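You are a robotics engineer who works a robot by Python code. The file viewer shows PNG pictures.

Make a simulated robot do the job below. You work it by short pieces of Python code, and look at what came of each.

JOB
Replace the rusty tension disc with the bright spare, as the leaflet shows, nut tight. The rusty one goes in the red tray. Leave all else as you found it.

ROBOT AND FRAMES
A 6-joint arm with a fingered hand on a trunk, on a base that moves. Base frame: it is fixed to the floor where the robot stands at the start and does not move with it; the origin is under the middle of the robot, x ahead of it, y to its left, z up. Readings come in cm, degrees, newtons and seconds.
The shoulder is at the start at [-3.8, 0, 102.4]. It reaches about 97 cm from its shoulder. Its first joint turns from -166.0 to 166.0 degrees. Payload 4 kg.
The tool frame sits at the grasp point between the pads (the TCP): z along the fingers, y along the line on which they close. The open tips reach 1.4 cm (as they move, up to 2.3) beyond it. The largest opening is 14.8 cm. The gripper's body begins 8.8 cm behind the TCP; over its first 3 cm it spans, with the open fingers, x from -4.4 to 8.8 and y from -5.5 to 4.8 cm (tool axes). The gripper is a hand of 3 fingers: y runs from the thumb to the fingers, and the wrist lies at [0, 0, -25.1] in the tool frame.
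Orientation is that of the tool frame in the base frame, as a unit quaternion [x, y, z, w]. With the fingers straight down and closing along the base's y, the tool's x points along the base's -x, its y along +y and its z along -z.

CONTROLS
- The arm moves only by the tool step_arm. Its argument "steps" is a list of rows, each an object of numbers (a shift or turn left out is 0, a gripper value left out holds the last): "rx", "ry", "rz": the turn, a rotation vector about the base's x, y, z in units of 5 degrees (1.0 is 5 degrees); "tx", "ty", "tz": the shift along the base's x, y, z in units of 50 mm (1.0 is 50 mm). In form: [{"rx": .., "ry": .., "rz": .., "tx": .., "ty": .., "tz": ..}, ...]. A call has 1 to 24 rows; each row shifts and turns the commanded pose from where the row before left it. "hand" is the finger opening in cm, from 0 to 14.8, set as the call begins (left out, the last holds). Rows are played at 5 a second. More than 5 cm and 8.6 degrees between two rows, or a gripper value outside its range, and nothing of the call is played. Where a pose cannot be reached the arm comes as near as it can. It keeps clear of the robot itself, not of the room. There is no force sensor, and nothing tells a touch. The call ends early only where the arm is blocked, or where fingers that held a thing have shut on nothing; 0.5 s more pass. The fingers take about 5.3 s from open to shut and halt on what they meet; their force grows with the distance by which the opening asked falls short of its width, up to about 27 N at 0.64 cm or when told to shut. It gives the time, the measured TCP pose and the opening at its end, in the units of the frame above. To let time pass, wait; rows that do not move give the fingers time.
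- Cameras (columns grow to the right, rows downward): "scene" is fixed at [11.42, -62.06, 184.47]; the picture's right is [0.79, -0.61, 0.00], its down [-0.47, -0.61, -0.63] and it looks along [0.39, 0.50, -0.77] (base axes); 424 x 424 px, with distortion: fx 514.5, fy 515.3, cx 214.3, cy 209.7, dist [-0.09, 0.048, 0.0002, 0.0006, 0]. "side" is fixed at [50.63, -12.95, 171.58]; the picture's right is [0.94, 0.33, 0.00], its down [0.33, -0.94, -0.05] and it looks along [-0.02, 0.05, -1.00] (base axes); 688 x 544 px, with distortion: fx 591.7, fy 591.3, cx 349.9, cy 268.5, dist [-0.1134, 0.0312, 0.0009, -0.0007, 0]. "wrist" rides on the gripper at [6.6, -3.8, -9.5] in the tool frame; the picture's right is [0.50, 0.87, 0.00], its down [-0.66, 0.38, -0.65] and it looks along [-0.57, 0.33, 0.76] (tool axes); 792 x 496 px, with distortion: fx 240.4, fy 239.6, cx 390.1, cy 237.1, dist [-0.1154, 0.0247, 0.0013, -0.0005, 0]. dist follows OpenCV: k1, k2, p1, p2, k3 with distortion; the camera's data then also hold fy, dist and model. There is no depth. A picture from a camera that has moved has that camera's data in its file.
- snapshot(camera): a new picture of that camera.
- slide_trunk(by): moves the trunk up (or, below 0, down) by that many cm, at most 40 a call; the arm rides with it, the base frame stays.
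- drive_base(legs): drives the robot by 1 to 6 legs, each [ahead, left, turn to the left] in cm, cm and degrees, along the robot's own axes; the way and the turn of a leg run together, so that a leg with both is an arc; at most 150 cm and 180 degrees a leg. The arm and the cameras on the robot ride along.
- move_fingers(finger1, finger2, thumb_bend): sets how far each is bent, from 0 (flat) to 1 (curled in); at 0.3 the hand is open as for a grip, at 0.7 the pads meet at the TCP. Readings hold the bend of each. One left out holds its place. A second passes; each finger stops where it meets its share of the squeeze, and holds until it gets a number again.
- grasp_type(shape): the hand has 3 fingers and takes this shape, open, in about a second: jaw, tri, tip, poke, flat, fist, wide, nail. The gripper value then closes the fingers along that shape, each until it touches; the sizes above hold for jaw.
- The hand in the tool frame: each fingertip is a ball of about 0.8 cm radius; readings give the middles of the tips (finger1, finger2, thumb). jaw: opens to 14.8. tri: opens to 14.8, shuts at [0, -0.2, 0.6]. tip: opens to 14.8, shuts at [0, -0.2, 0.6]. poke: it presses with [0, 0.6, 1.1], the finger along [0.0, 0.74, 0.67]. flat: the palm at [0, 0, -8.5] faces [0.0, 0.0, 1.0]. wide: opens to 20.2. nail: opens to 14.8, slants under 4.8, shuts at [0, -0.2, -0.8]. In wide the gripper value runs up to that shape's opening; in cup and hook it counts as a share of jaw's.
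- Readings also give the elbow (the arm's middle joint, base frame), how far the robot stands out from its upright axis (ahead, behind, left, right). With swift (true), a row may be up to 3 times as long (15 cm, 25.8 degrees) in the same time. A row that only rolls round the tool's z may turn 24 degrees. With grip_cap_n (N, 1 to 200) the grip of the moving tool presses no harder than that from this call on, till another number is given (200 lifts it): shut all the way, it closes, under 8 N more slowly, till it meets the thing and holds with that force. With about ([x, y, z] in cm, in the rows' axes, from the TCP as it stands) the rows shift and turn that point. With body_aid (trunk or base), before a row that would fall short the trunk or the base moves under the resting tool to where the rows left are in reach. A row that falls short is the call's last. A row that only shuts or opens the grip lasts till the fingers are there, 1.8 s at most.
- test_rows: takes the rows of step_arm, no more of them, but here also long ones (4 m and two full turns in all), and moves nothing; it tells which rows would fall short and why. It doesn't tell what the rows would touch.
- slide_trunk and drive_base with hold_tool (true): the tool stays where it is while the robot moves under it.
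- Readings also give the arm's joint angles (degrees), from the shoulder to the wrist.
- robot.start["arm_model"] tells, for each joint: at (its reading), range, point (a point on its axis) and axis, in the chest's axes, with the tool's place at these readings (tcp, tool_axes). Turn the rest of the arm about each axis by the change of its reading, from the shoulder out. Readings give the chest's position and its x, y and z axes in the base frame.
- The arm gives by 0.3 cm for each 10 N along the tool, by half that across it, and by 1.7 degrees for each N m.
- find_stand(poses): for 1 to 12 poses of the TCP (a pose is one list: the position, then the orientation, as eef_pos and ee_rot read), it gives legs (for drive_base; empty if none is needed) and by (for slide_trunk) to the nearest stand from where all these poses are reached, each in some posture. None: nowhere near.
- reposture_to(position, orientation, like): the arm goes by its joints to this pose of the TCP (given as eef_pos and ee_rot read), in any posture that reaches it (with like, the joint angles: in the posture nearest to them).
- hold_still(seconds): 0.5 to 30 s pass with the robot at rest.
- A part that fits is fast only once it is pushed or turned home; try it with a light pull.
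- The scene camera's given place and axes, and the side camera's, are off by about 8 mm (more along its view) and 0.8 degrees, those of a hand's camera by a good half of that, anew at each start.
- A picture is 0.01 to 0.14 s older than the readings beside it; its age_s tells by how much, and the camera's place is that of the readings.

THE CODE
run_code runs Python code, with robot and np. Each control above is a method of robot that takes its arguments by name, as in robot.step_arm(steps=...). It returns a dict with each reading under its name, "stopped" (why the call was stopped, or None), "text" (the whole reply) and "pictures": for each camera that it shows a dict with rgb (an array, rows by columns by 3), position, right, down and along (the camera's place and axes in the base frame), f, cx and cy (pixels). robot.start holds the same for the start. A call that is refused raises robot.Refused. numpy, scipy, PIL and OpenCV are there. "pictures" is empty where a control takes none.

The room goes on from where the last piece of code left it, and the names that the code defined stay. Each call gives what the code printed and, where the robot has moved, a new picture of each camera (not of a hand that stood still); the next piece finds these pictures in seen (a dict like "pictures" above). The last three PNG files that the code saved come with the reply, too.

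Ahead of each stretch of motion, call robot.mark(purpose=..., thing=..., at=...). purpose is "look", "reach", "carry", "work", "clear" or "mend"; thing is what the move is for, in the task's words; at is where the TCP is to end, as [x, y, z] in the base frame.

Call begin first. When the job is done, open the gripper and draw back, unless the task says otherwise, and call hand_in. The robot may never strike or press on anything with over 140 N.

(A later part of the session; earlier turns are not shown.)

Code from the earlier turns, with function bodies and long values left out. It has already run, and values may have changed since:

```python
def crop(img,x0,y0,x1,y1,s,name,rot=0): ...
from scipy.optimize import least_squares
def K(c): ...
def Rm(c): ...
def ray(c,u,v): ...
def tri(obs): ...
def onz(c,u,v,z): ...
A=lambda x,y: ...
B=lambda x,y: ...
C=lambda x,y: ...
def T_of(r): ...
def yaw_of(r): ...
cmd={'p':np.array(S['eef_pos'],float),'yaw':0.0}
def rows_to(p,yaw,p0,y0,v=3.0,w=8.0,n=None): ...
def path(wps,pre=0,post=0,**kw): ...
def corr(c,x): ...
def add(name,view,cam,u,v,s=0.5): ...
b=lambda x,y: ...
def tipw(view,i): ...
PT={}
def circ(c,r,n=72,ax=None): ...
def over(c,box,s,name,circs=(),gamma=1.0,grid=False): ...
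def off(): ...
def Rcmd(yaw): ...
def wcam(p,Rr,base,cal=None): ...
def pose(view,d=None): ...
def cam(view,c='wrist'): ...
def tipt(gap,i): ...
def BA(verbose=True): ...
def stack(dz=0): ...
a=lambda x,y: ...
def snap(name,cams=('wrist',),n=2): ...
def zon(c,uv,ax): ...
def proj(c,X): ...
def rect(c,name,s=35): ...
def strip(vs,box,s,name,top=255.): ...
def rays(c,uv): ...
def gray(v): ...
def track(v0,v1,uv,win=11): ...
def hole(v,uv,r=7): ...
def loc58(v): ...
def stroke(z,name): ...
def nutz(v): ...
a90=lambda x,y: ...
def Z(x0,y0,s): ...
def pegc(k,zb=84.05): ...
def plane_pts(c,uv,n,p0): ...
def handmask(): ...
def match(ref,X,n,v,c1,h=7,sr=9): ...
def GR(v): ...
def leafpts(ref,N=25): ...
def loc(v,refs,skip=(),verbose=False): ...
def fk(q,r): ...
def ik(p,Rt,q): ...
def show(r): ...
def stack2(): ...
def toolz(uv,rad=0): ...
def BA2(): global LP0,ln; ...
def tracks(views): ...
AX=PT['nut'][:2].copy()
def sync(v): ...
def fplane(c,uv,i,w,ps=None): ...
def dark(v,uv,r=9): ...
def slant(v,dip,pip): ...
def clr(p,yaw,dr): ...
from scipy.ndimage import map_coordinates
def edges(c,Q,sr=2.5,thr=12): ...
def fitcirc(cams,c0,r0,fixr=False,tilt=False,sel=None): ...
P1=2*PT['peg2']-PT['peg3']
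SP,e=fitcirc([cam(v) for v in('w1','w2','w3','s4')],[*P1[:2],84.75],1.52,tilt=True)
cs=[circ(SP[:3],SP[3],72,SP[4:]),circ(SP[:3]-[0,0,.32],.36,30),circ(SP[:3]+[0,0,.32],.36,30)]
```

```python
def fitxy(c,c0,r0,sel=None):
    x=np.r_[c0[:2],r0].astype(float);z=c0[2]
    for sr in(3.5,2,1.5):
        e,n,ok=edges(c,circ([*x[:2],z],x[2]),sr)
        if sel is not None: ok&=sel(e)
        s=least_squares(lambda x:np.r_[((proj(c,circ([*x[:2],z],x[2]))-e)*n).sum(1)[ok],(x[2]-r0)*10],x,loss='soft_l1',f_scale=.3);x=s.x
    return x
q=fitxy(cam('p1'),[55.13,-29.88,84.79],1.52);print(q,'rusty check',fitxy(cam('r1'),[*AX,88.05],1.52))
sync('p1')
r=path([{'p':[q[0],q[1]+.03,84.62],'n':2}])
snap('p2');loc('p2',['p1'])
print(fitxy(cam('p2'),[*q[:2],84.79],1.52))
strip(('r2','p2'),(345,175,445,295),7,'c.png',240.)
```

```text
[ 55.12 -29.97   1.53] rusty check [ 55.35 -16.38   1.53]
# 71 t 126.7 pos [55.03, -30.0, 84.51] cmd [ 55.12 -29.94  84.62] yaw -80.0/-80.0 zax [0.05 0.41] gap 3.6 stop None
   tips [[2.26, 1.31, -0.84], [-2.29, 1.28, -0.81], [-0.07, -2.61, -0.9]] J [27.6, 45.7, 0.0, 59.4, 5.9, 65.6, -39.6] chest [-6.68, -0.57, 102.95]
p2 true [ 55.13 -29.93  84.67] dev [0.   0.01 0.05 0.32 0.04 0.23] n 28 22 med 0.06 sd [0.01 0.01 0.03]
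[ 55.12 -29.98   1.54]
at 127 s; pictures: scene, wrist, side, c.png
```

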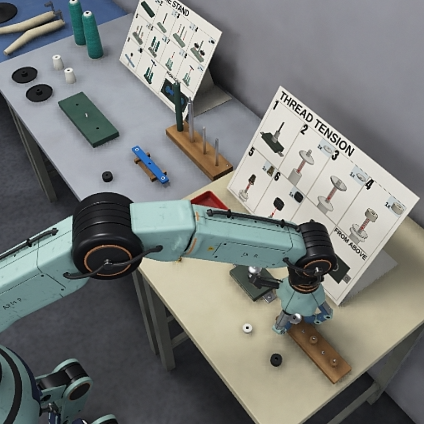

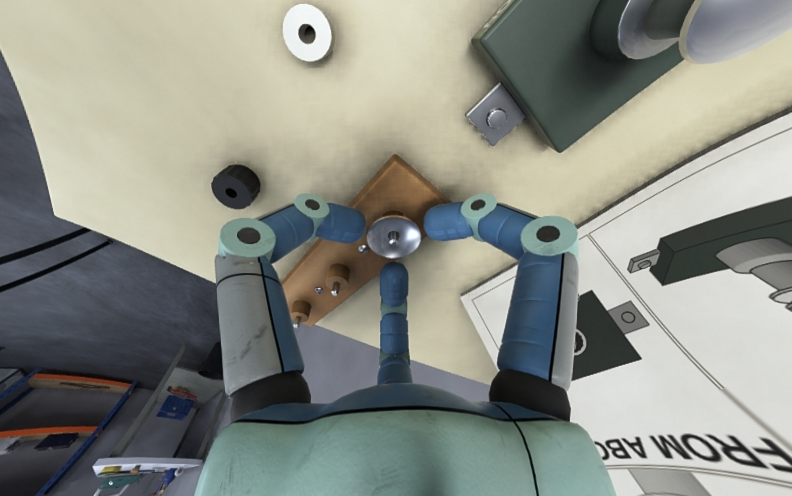

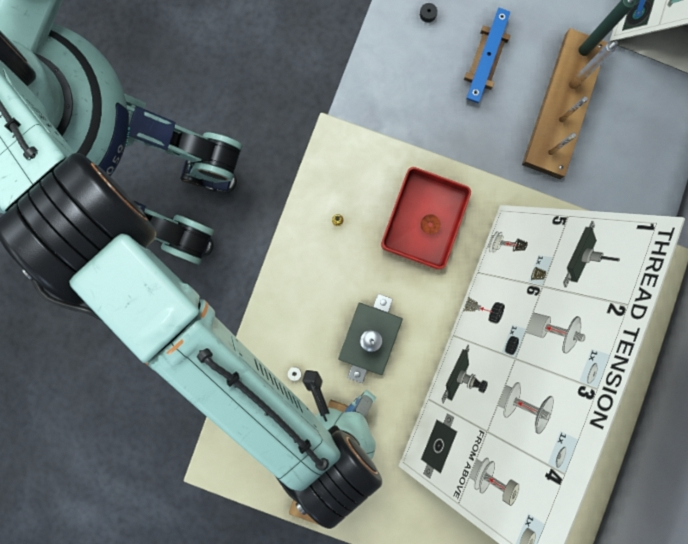

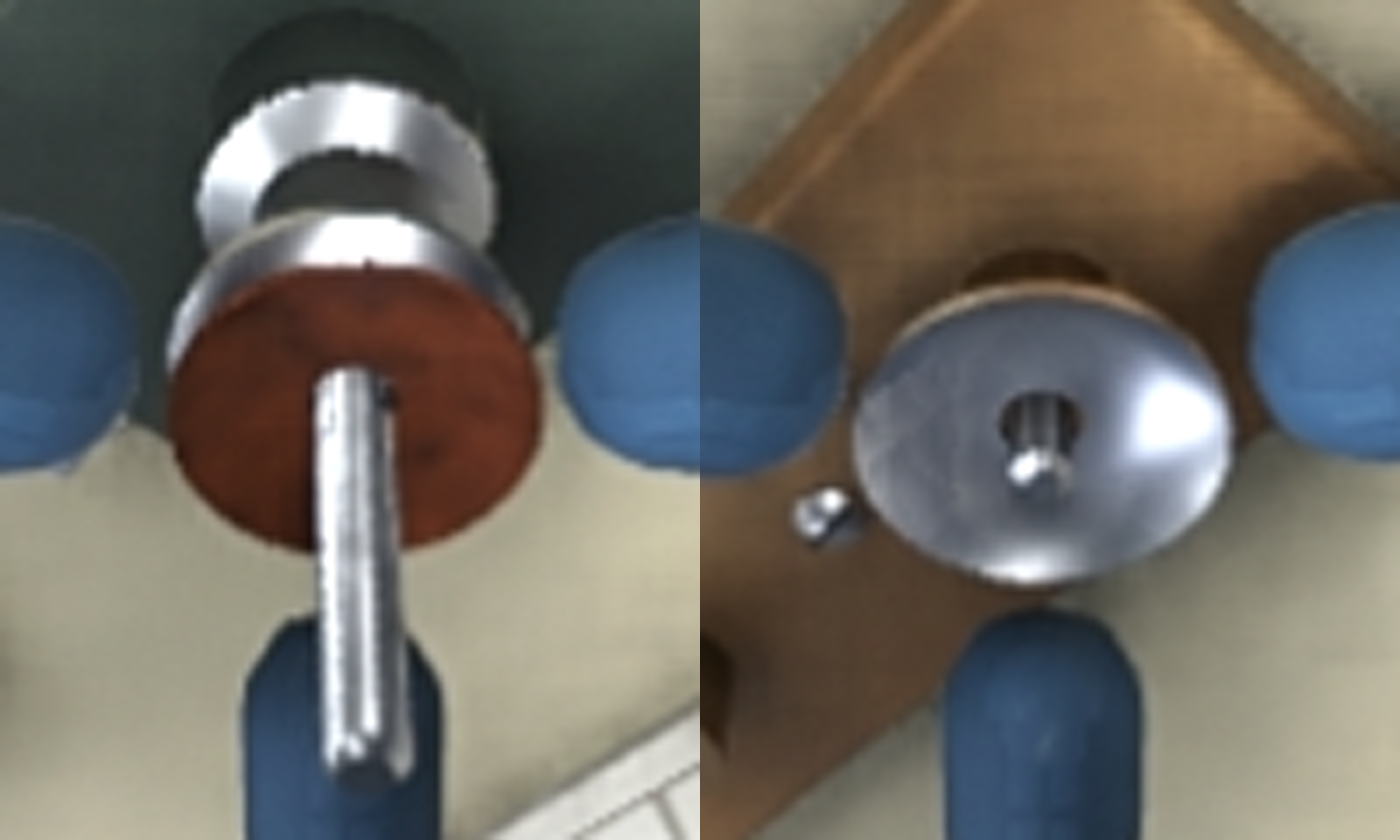

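```python
r=path([],post=4,hand=2.0,grip_cap_n=5)
snap('p3')
robot.mark(purpose='carry',thing='bright spare',at=[*AX,88.0])
r=path([{'p':cmd['p']+[0,0,2.1],'v':.7}])
snap('p4',('wrist','scene'))
strip(('r5','p3','p4'),(355,195,435,275),7,'c.png',220.)
```

```text
# 72 t 128.2 pos [55.05, -29.88, 84.61] cmd [ 55.12 -29.94  84.62] yaw -80.0/-80.0 zax [0.05 0.41] gap 2.43 stop None
   tips [[1.63, 0.96, -0.75], [-1.66, 0.94, -0.91], [0.02, -2.11, -0.92]] J [27.6, 45.6, 0.0, 59.4, 5.9, 65.7, -39.6] chest [-6.68, -0.56, 102.95]
# 73 t 129.3 pos [55.17, -29.85, 86.6] cmd [ 55.12 -29.94  86.72] yaw -80.0/-80.0 zax [0.05 0.41] gap 2.42 stop None
   tips [[1.63, 0.96, -0.75], [-1.66, 0.94, -0.91], [0.02, -2.11, -0.92]] J [27.7, 44.3, 0.0, 58.6, 5.8, 67.8, -39.4] chest [-6.67, -0.58, 102.95]
at 129 s; pictures: scene, wrist, side, c.png
```

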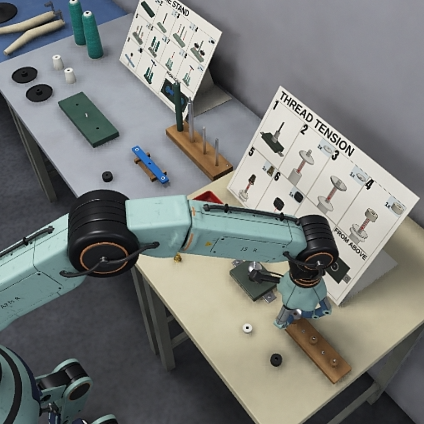

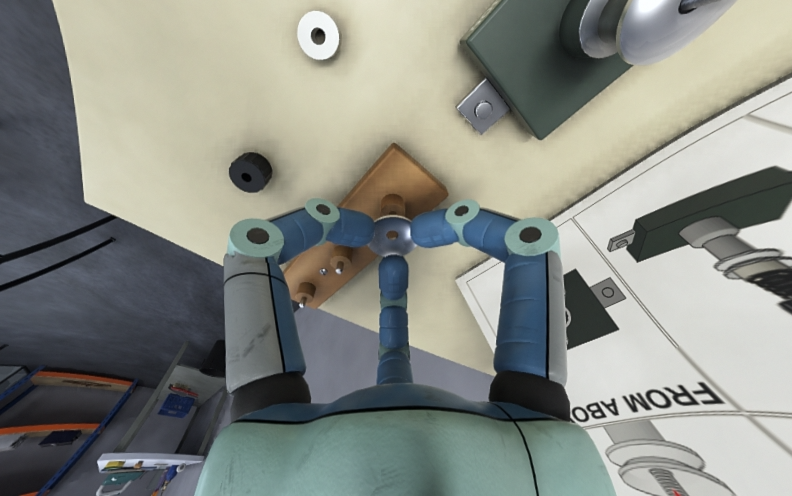

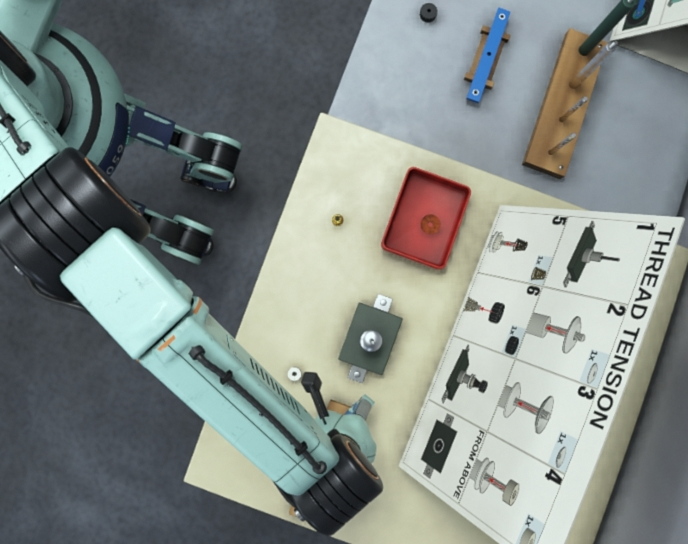

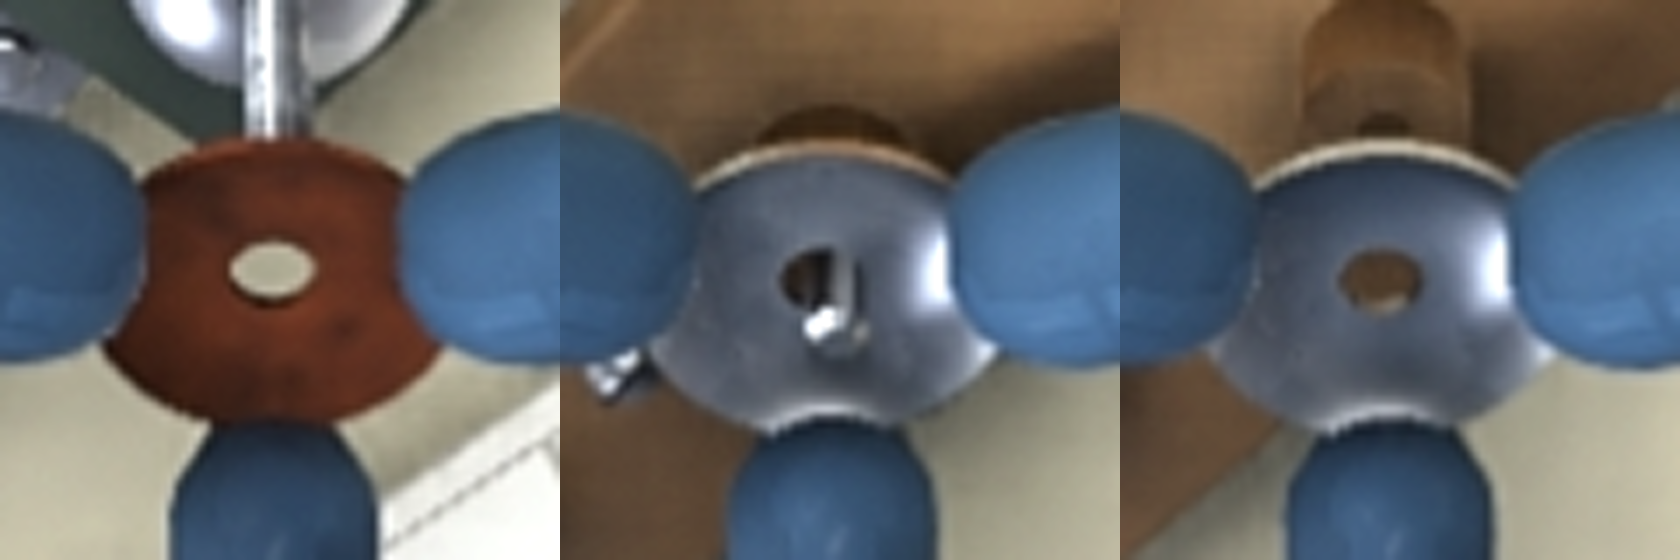

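```python
def toolxy(uv,z): return onz(cam('tool'),*uv,z)
hr=toolxy((393.5,233.6),.22);hs=toolxy((391.9,234.8),.12);print(hr,hs)
print('rusty hole in r4',pose('r4')[0]+pose('r4')[1].apply(hr),'r3',pose('r3')[0]+pose('r3')[1].apply(hr),AX)
g=AX-Rcmd(-80).apply(hs)[:2];print(g)
r=path([{'p':[55.15,-28.5,90.3],'v':2.0},{'p':[55.25,-23.5,93.0],'v':2.4},{'p':[g[0],g[1]-1.2,93.0],'v':2.2},{'p':[g[0],g[1]-.1,92.8],'n':1},{'p':[g[0],g[1]-.1,92.25],'n':2}])
snap('p5',('wrist','scene'));loc('p5',['r5','s20','s3'])
def post(z0=88.2): return [circ([*AX,91.47],.29,30),circ([*AX,91.55],.22,24),circ([*AX,z0],.29,30)]
over(cam('p5'),(360,165,430,265),11,'a.png',post())
```

```text
[-0.03 -0.    0.22] [-0.08 -0.08  0.12]
rusty hole in r4 [ 55.31 -16.45  89.96] r3 [ 55.34 -16.47  87.78] [ 55.33 -16.38]
[ 55.39 -16.28]
# 74 t 131.9 pos [55.34, -16.35, 92.24] cmd [ 55.39 -16.38  92.25] yaw -79.5/-80.0 zax [-0.03  0.32] gap 2.42 stop None
   tips [[1.63, 0.96, -0.75], [-1.66, 0.94, -0.91], [0.02, -2.11, -0.92]] J [16.1, 32.0, 0.0, 71.0, 3.6, 66.7, -27.7] chest [-6.68, -0.57, 102.95]
p5 true [ 55.32 -16.44  92.28] dev [-0.07 -0.06  0.03  0.27 -0.04  0.48] n 80 65 med 0.04 sd [0.01 0.01 0.04]
at 132 s; pictures: scene, wrist, side, a.png
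```

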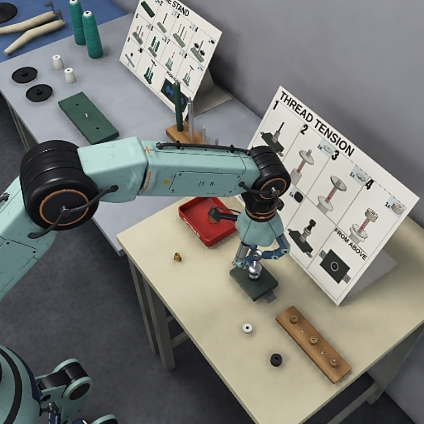

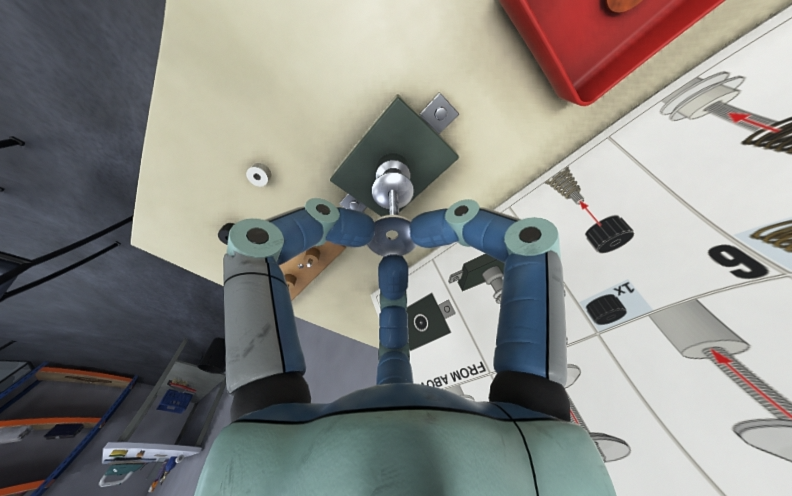

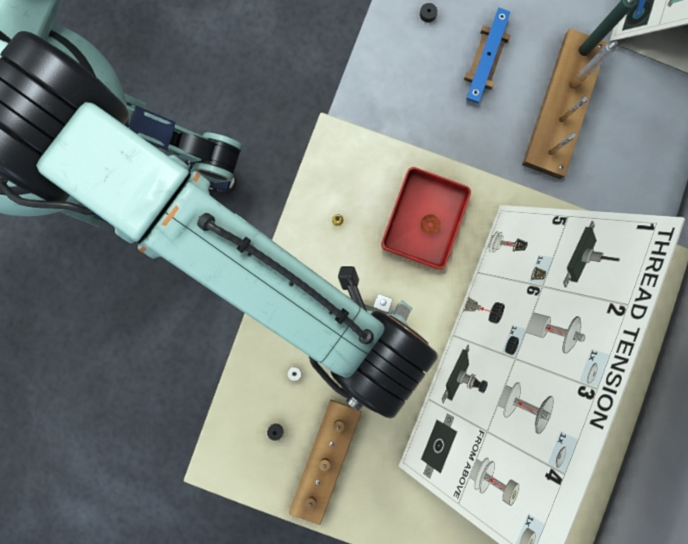

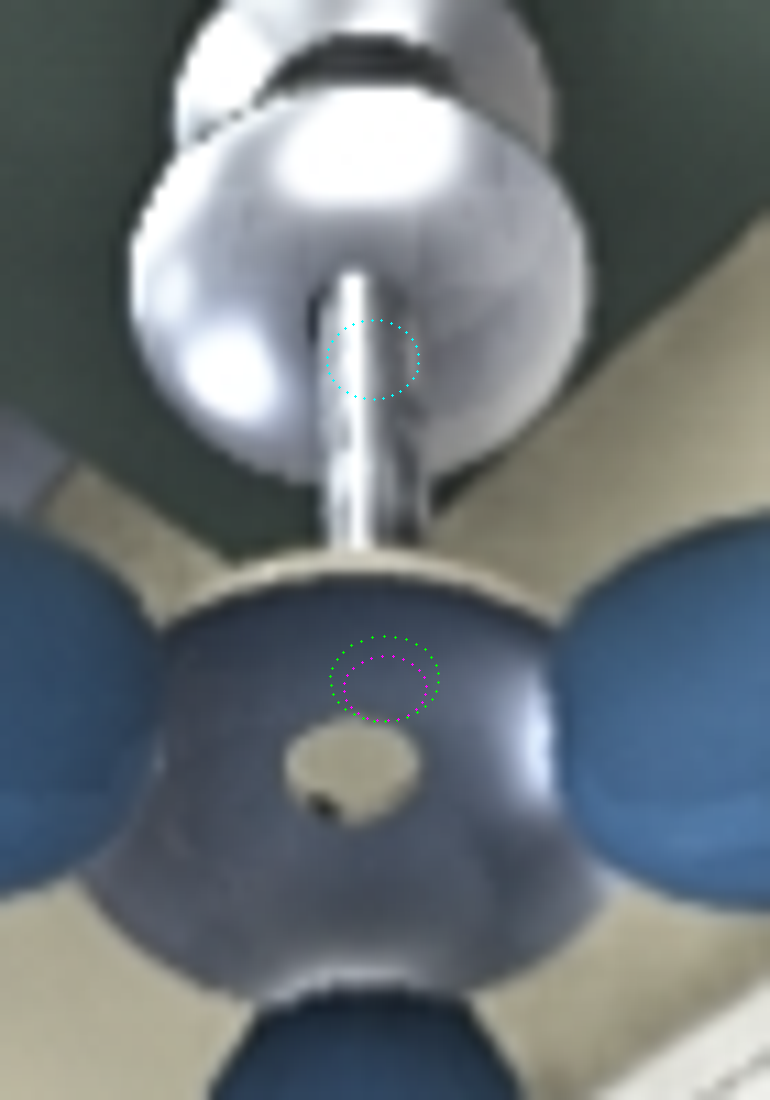

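```python
def rel(dx,dy,dz,n=1,**kw): return path([{'p':cmd['p']+[dx,dy,dz],'n':n}],**kw)
r=rel(.09,.14,-.36)
snap('p6',('wrist','scene'));loc('p6',['r5','s20','s3'])
hs=toolxy((391.5,234.9),.12);print(pose('p6')[0]+pose('p6')[1].apply(hs))
over(cam('p6'),(365,190,425,260),14,'a.png',post())
```

```text
# 75 t 132.5 pos [55.42, -16.37, 91.77] cmd [ 55.48 -16.24  91.89] yaw -79.5/-80.0 zax [-0.03  0.32] gap 2.42 stop None
   tips [[1.63, 0.96, -0.75], [-1.66, 0.94, -0.91], [0.02, -2.11, -0.92]] J [16.0, 32.3, 0.0, 71.1, 3.5, 66.4, -27.6] chest [-6.68, -0.57, 102.95]
p6 true [ 55.39 -16.23  91.91] dev [-0.1   0.01  0.02  0.27 -0.02  0.46] n 76 61 med 0.04 sd [0.01 0.01 0.04]
[ 55.31 -16.35  91.79]
at 132 s; pictures: scene, wrist, side, a.png
```

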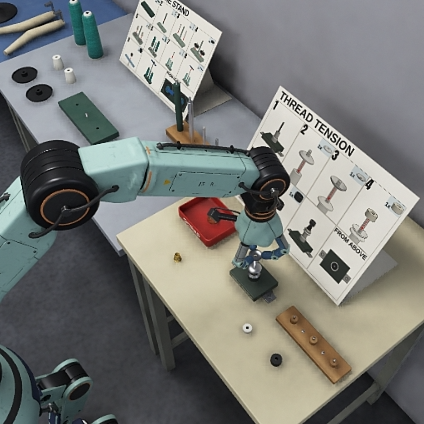

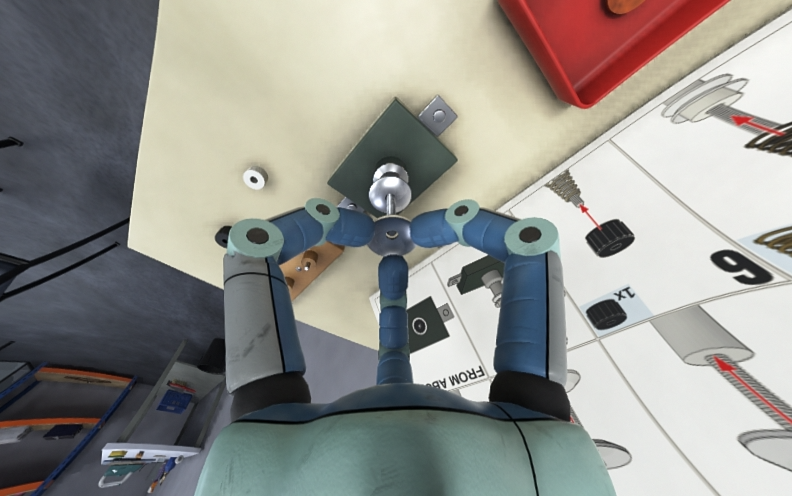

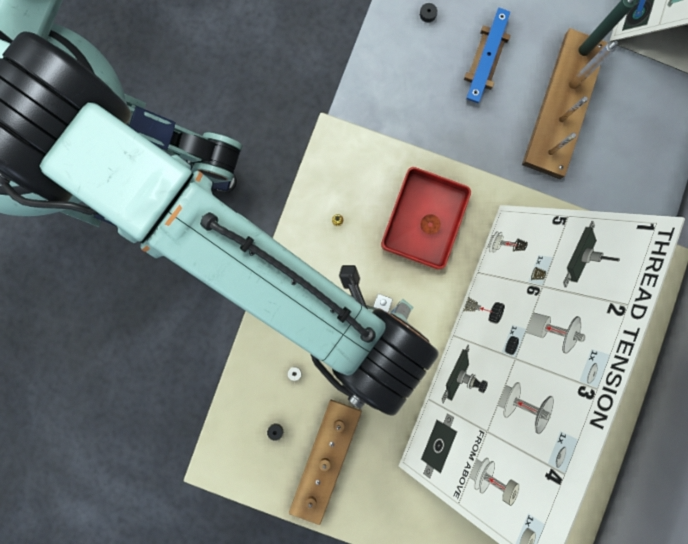

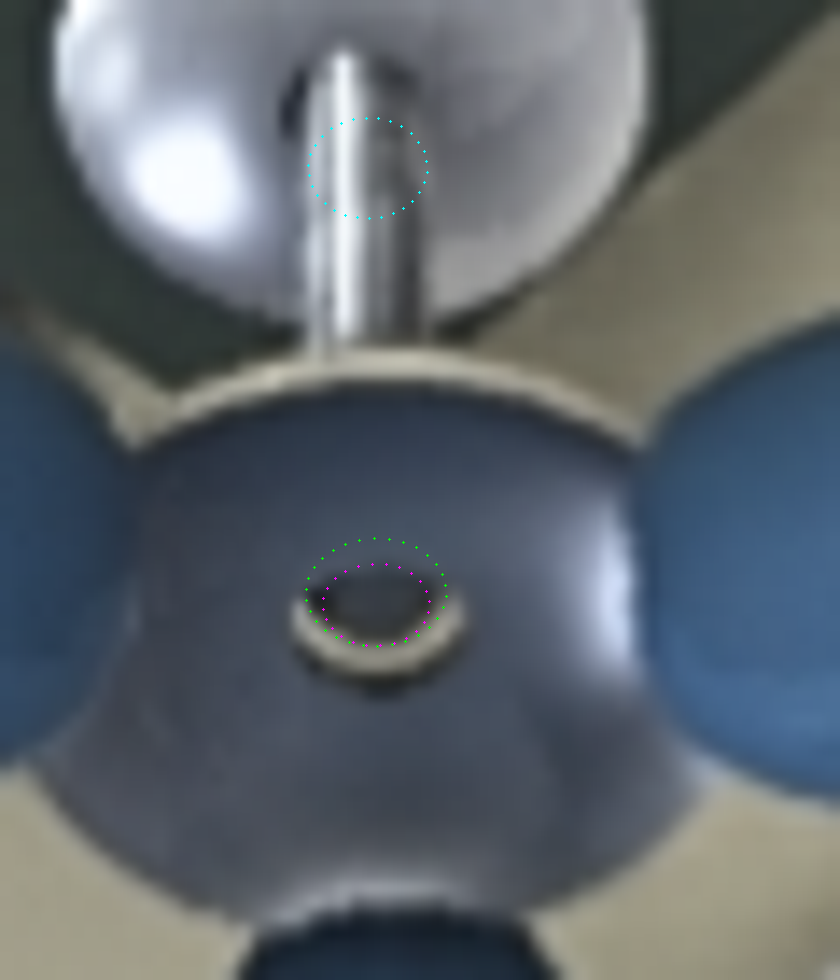

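```python
r=rel(.01,-.03,-.8,n=3)
snap('p7');loc('p7',['r5','r4'])
print(pose('p7')[0]+pose('p7')[1].apply(hs))
strip(('p6','p7'),(360,190,430,270),9,'c.png',220.)
```

```text
# 76 t 133.3 pos [55.42, -16.29, 90.92] cmd [ 55.49 -16.27  91.09] yaw -79.5/-80.0 zax [-0.03  0.32] gap 2.42 stop None
   tips [[1.63, 0.96, -0.75], [-1.66, 0.94, -0.91], [0.02, -2.11, -0.92]] J [15.9, 32.7, 0.0, 71.6, 3.6, 65.4, -27.6] chest [-6.68, -0.57, 102.95]
p7 true [ 55.42 -16.2   91.13] dev [-0.08  0.07  0.04  0.28  0.02  0.48] n 49 39 med 0.05 sd [0.01 0.01 0.04]
[ 55.34 -16.32  91.01]
at 133 s; pictures: scene, wrist, side, c.png
```

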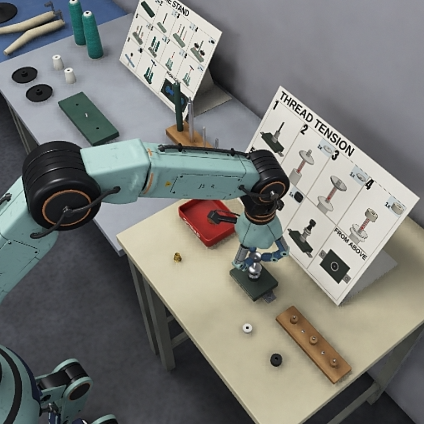

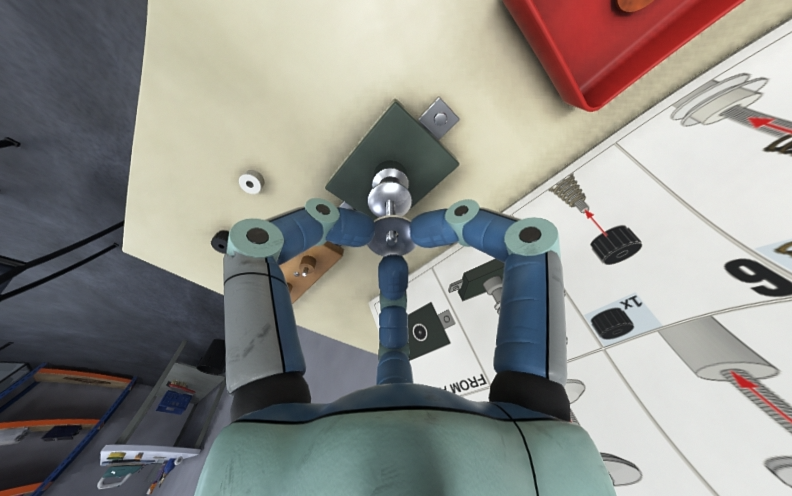

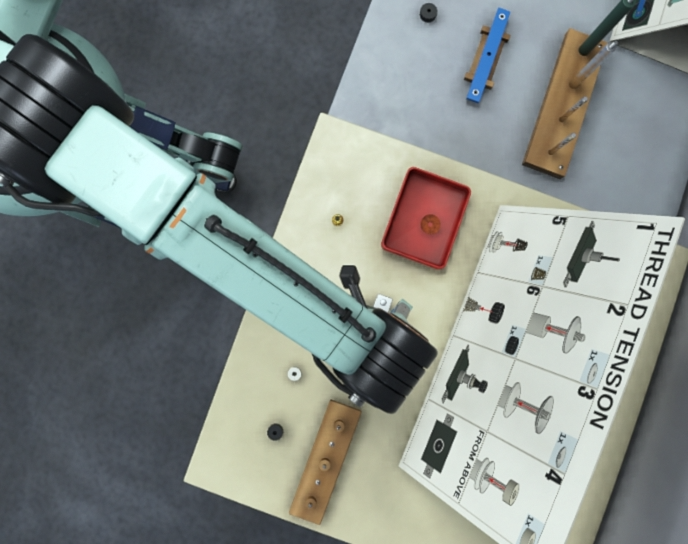

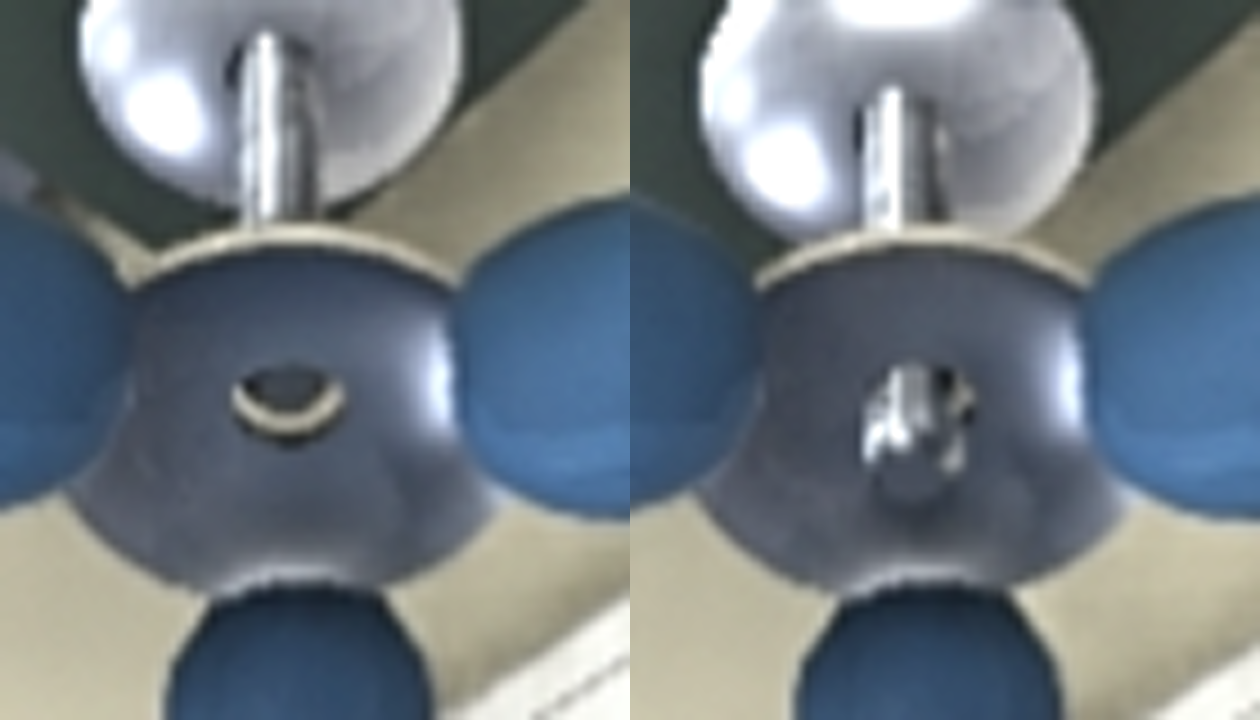

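```python
c0=cmd['p'].copy()
r=path([{'p':c0+[-.03,-.07,-.7],'n':1},{'p':c0+[-.06,-.11,-2.8],'n':3},{'p':c0+[-.06,-.11,-3.2],'n':1}])
snap('p8');loc('p8',['r2','r1'])
robot.mark(purpose='clear',thing='bright spare',at=[*AX,92.6])
r=path([],post=3,hand=3.7)
snap('p9');loc('p9',['r2','r1'])
strip(('r2','p8','p9'),(355,175,435,295),7,'c.png',220.)
print(fitxy(cam('p9'),[*AX,88.05],1.52))
for v in('p1','p2','s22','r1'): print(v,fitxy(cam(v),[46.45,-25.03,82.85],.99))
print(fitcirc([cam(v) for v in('p1','p2','s22','r1','p5')],[46.45,-25.03,82.85],.99))
```

```text
# 77 t 134.6 pos [55.43, -16.39, 87.83] cmd [ 55.43 -16.38  87.89] yaw -79.5/-80.0 zax [-0.03  0.32] gap 2.42 stop None
   tips [[1.63, 0.96, -0.75], [-1.66, 0.94, -0.91], [0.02, -2.11, -0.92]] J [15.8, 34.6, 0.0, 73.6, 3.7, 61.5, -27.8] chest [-6.67, -0.57, 102.95]
p8 true [ 55.37 -16.31  88.  ] dev [-0.06  0.07  0.11  0.3   0.01  0.52] n 53 45 med 0.04 sd [0.01 0.01 0.04]
# 78 t 136.0 pos [55.42, -16.39, 87.84] cmd [ 55.43 -16.38  87.89] yaw -79.5/-80.0 zax [-0.03  0.32] gap 3.71 stop None
   tips [[2.35, 1.27, -0.8], [-2.27, 1.34, -0.86], [0.02, -2.66, -0.9]] J [15.8, 34.6, 0.0, 73.7, 3.7, 61.5, -27.8] chest [-6.68, -0.57, 102.95]
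p9 true [ 55.38 -16.3   87.95] dev [-0.05  0.09  0.06  0.28  0.03  0.54] n 53 45 med 0.03 sd [0.01 0.01 0.04]
[ 55.31 -16.43   1.52]
p1 [ 46.41 -25.12   0.99]
p2 [ 46.39 -25.12   0.99]
s22 [ 46.42 -25.07   0.98]
r1 [ 46.37 -25.08   0.99]
(array([ 46.39, -25.12,  82.81,   0.99,  -0.  ,   0.  ]), np.float64(0.2944700698403957))
at 136 s; pictures: scene, wrist, side, c.png
```

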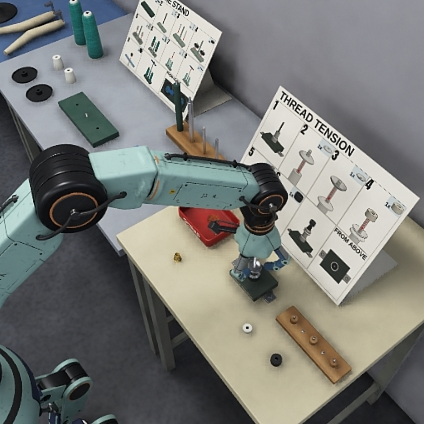

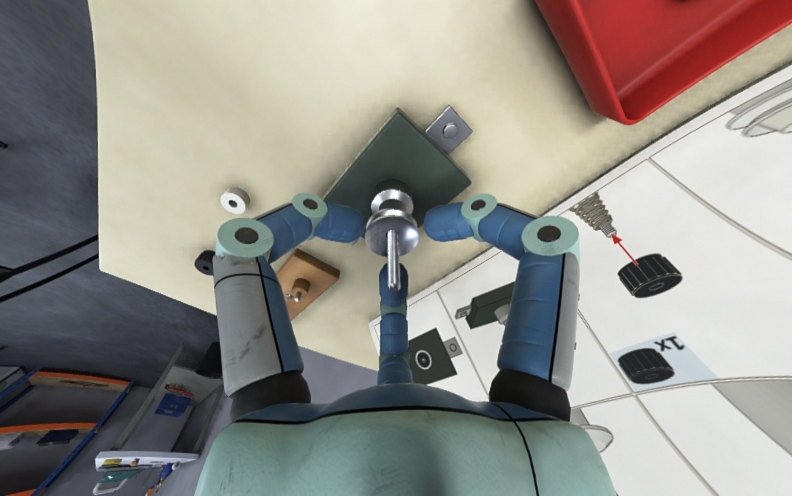

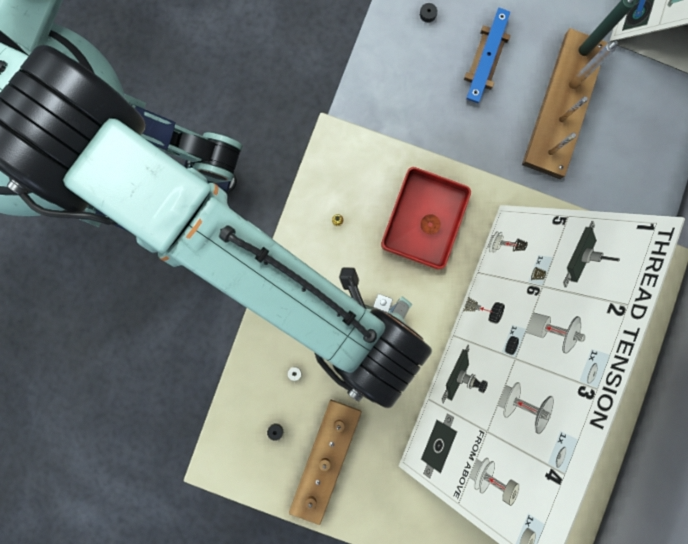

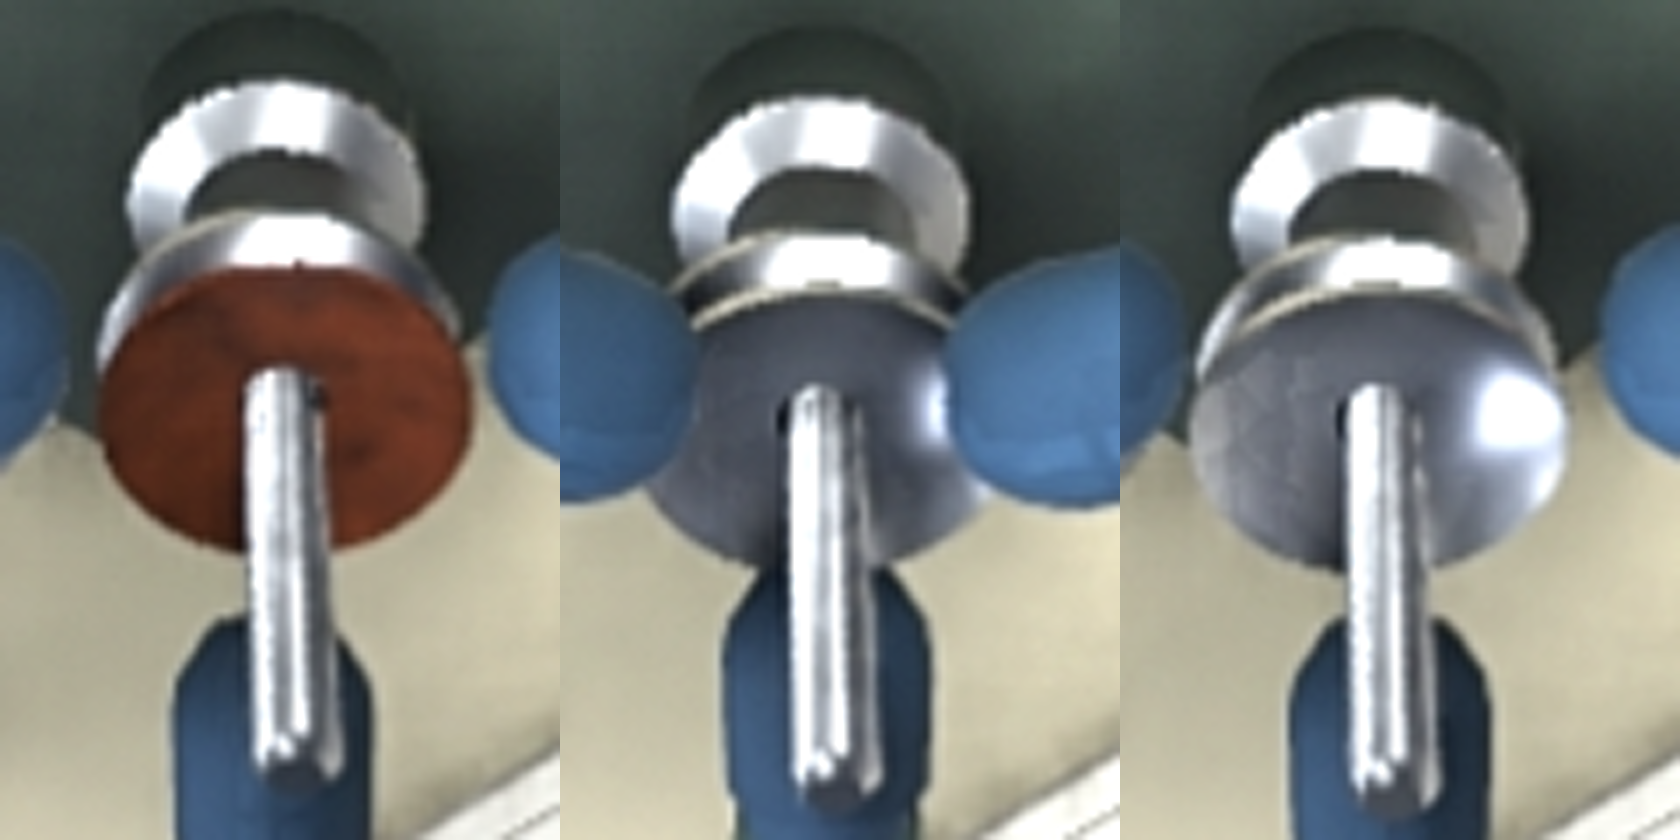

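```python
r=path([{'p':[cmd['p'][0],cmd['p'][1]-.05,92.6],'v':1.6}])
robot.mark(purpose='reach',thing='spacer',at=[46.41,-25.09,82.18])
r=path([{'p':[51.3,-20.4,92.3],'v':3},{'p':[47.5,-24.1,87.5],'v':3.6},{'p':[46.47,-25.1,84.6],'n':2},{'p':[46.47,-25.1,83.3],'n':1}],hand=2.8)
snap('t1');loc('t1',['s21','s22'])
q=fitxy(cam('t1'),[46.41,-25.09,82.85],.99);print(q)
over(cam('t1'),(345,175,445,285),8,'a.png',[circ([*q[:2],82.85],q[2])])
```

```text
# 79 t 137.1 pos [55.46, -16.47, 92.52] cmd [ 55.43 -16.43  92.6 ] yaw -79.6/-80.0 zax [0.04 0.41] gap 3.71 stop None
   tips [[2.35, 1.27, -0.8], [-2.27, 1.34, -0.86], [0.02, -2.66, -0.9]] J [16.1, 31.8, 0.0, 70.7, 3.5, 67.2, -27.7] chest [-6.68, -0.56, 102.95]
# 80 t 138.9 pos [46.22, -25.05, 83.2] cmd [ 46.47 -25.1   83.3 ] yaw -79.5/-80.0 zax [-0.03  0.32] gap 2.78 stop None
   tips [[1.86, 1.04, -0.9], [-1.89, 1.11, -0.8], [-0.08, -2.18, -0.84]] J [27.1, 31.2, 0.0, 90.5, 6.9, 49.1, -41.7] chest [-6.68, -0.57, 102.96]
t1 true [ 46.26 -25.02  83.26] dev [-0.21  0.08 -0.04  0.2   0.04  0.46] n 46 36 med 0.09 sd [0.02 0.03 0.04]
[ 46.42 -25.04   0.99]
at 139 s; pictures: scene, wrist, side, a.png
```

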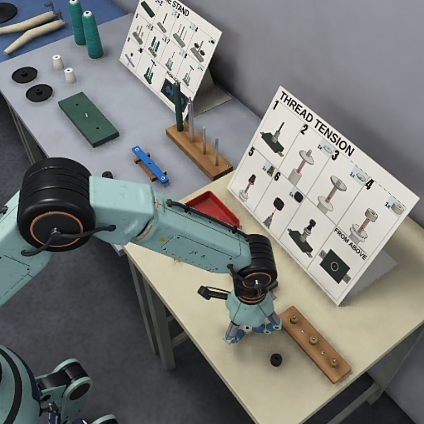

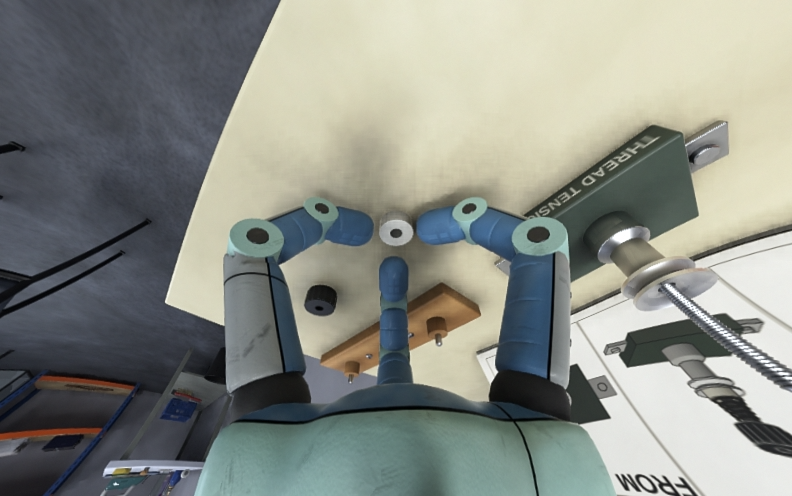

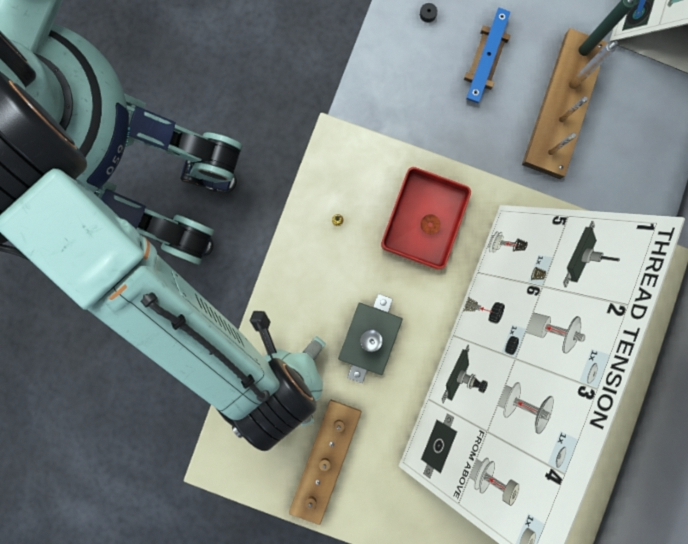

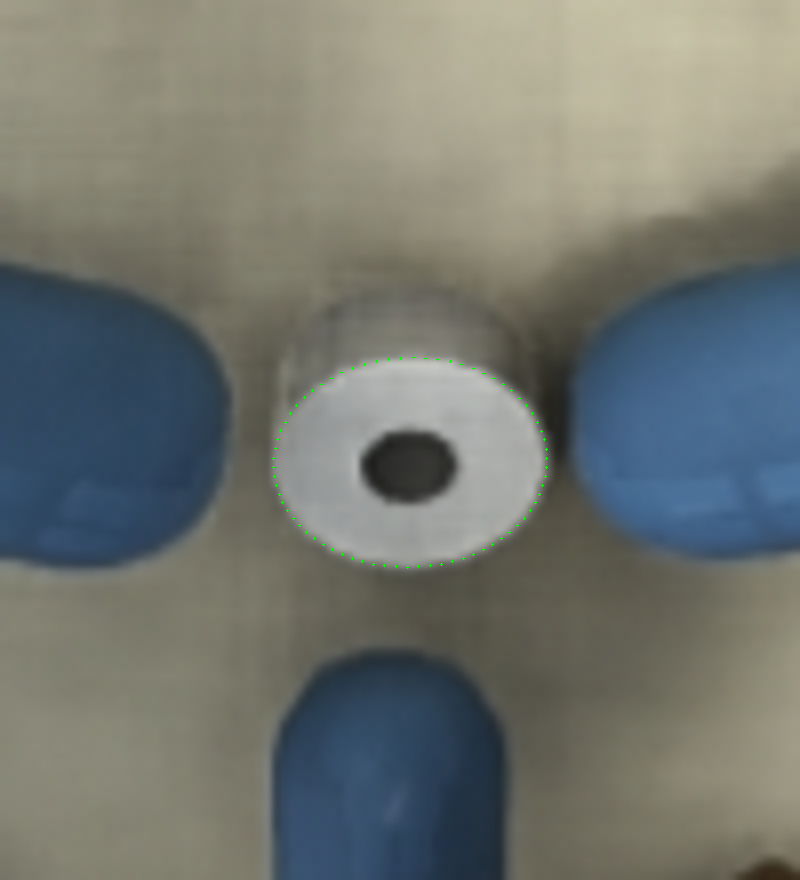

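```python
r=rel(.16,-.02,-1.03,n=2)
r=path([],post=4,hand=1.3,grip_cap_n=6)
snap('t2');loc('t2',['s21','t1'])
robot.mark(purpose='carry',thing='spacer',at=[*AX,88.15])
r=rel(0,0,1.6,n=2)
snap('t3')
strip(('s20','t2','t3'),(355,200,435,275),7,'c.png',220.)
```

```text
# 81 t 139.6 pos [46.37, -25.08, 82.19] cmd [ 46.63 -25.12  82.27] yaw -79.5/-80.0 zax [-0.03  0.32] gap 2.78 stop None
   tips [[1.86, 1.04, -0.9], [-1.89, 1.11, -0.8], [-0.08, -2.18, -0.84]] J [27.0, 32.3, 0.0, 90.2, 6.9, 48.1, -41.7] chest [-6.68, -0.56, 102.95]
# 82 t 141.0 pos [46.37, -25.1, 82.2] cmd [ 46.63 -25.12  82.27] yaw -79.6/-80.0 zax [-0.03  0.32] gap 1.71 stop None
   tips [[1.35, 0.79, -0.9], [-1.25, 0.72, -0.9], [0.09, -1.6, -0.93]] J [27.0, 32.3, 0.0, 90.2, 6.9, 48.1, -41.7] chest [-6.68, -0.57, 102.95]
t2 true [ 46.43 -25.08  82.26] dev [-0.2   0.04 -0.01  0.13 -0.06  0.37] n 45 35 med 0.17 sd [0.02 0.03 0.04]
# 83 t 141.8 pos [46.49, -25.15, 83.78] cmd [ 46.63 -25.12  83.87] yaw -79.6/-80.0 zax [0.04 0.41] gap 1.71 stop None
   tips [[1.32, 0.7, -0.94], [-1.25, 0.72, -0.9], [0.09, -1.6, -0.93]] J [27.2, 30.8, 0.0, 90.0, 6.8, 49.8, -41.6] chest [-6.68, -0.57, 102.95]
at 142 s; pictures: scene, wrist, side, c.png
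```

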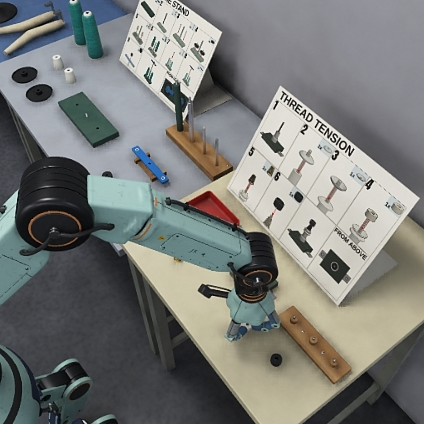

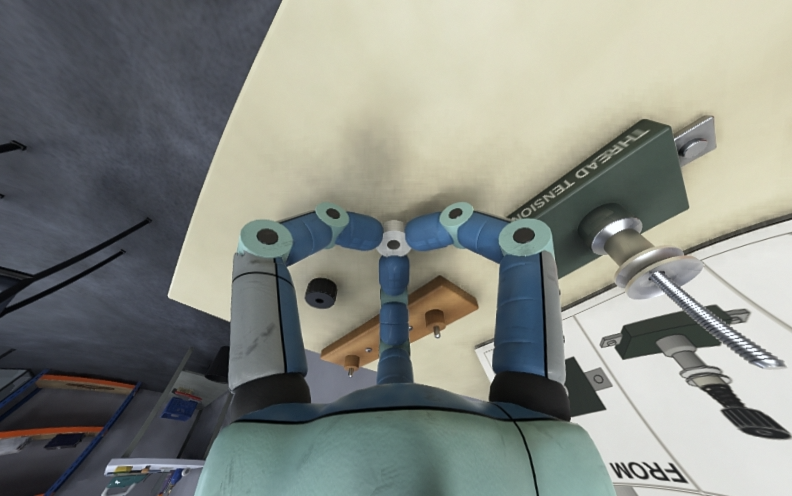

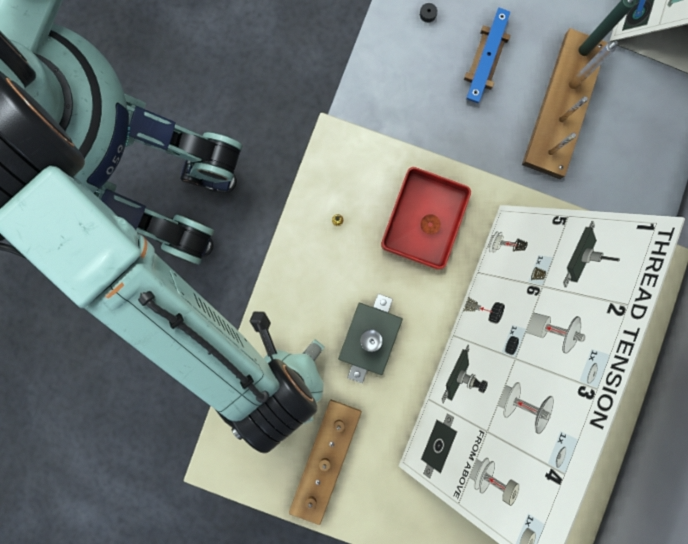

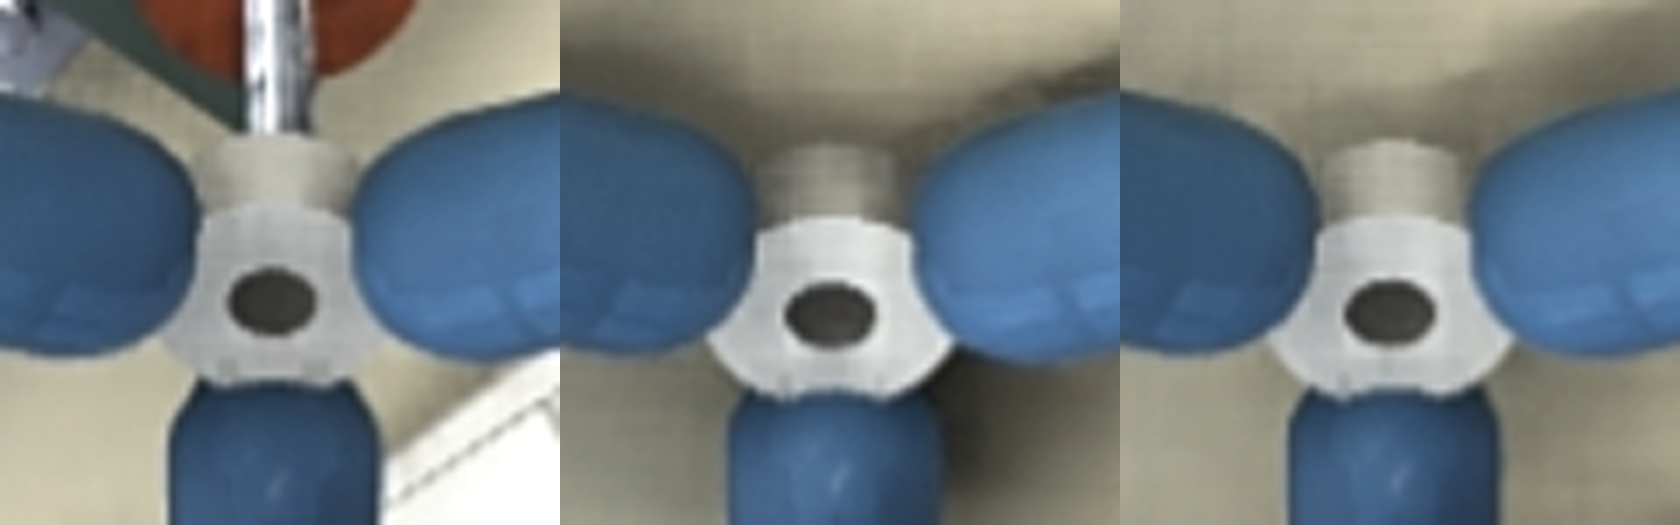

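```python
g=np.array([55.34,-16.36])+[.05,0]
r=path([{'p':[47.5,-24.2,89.5],'v':2.1},{'p':[50.8,-20.9,92.8],'v':2.2},{'p':[g[0]-.8,g[1]-.8,92.9],'v':2.4},{'p':[*g,92.8],'n':1},{'p':[*g,92.15],'n':2}])
snap('t4',('wrist','scene'));loc('t4',['r5','s20','p6'])
over(cam('t4'),(360,175,430,265),11,'a.png',post())
```

```text
# 84 t 144.7 pos [55.33, -16.36, 91.91] cmd [ 55.39 -16.36  92.15] yaw -79.6/-80.0 zax [-0.03  0.32] gap 1.71 stop None
   tips [[1.32, 0.7, -0.94], [-1.25, 0.72, -0.9], [0.09, -1.6, -0.93]] J [16.1, 32.0, 0.0, 71.2, 3.6, 66.5, -27.7] chest [-6.68, -0.57, 102.95]
t4 true [ 55.29 -16.35  92.1 ] dev [-0.1   0.01 -0.05  0.26  0.    0.49] n 86 71 med 0.03 sd [0.01 0.01 0.03]
at 145 s; pictures: scene, wrist, side, a.png
```

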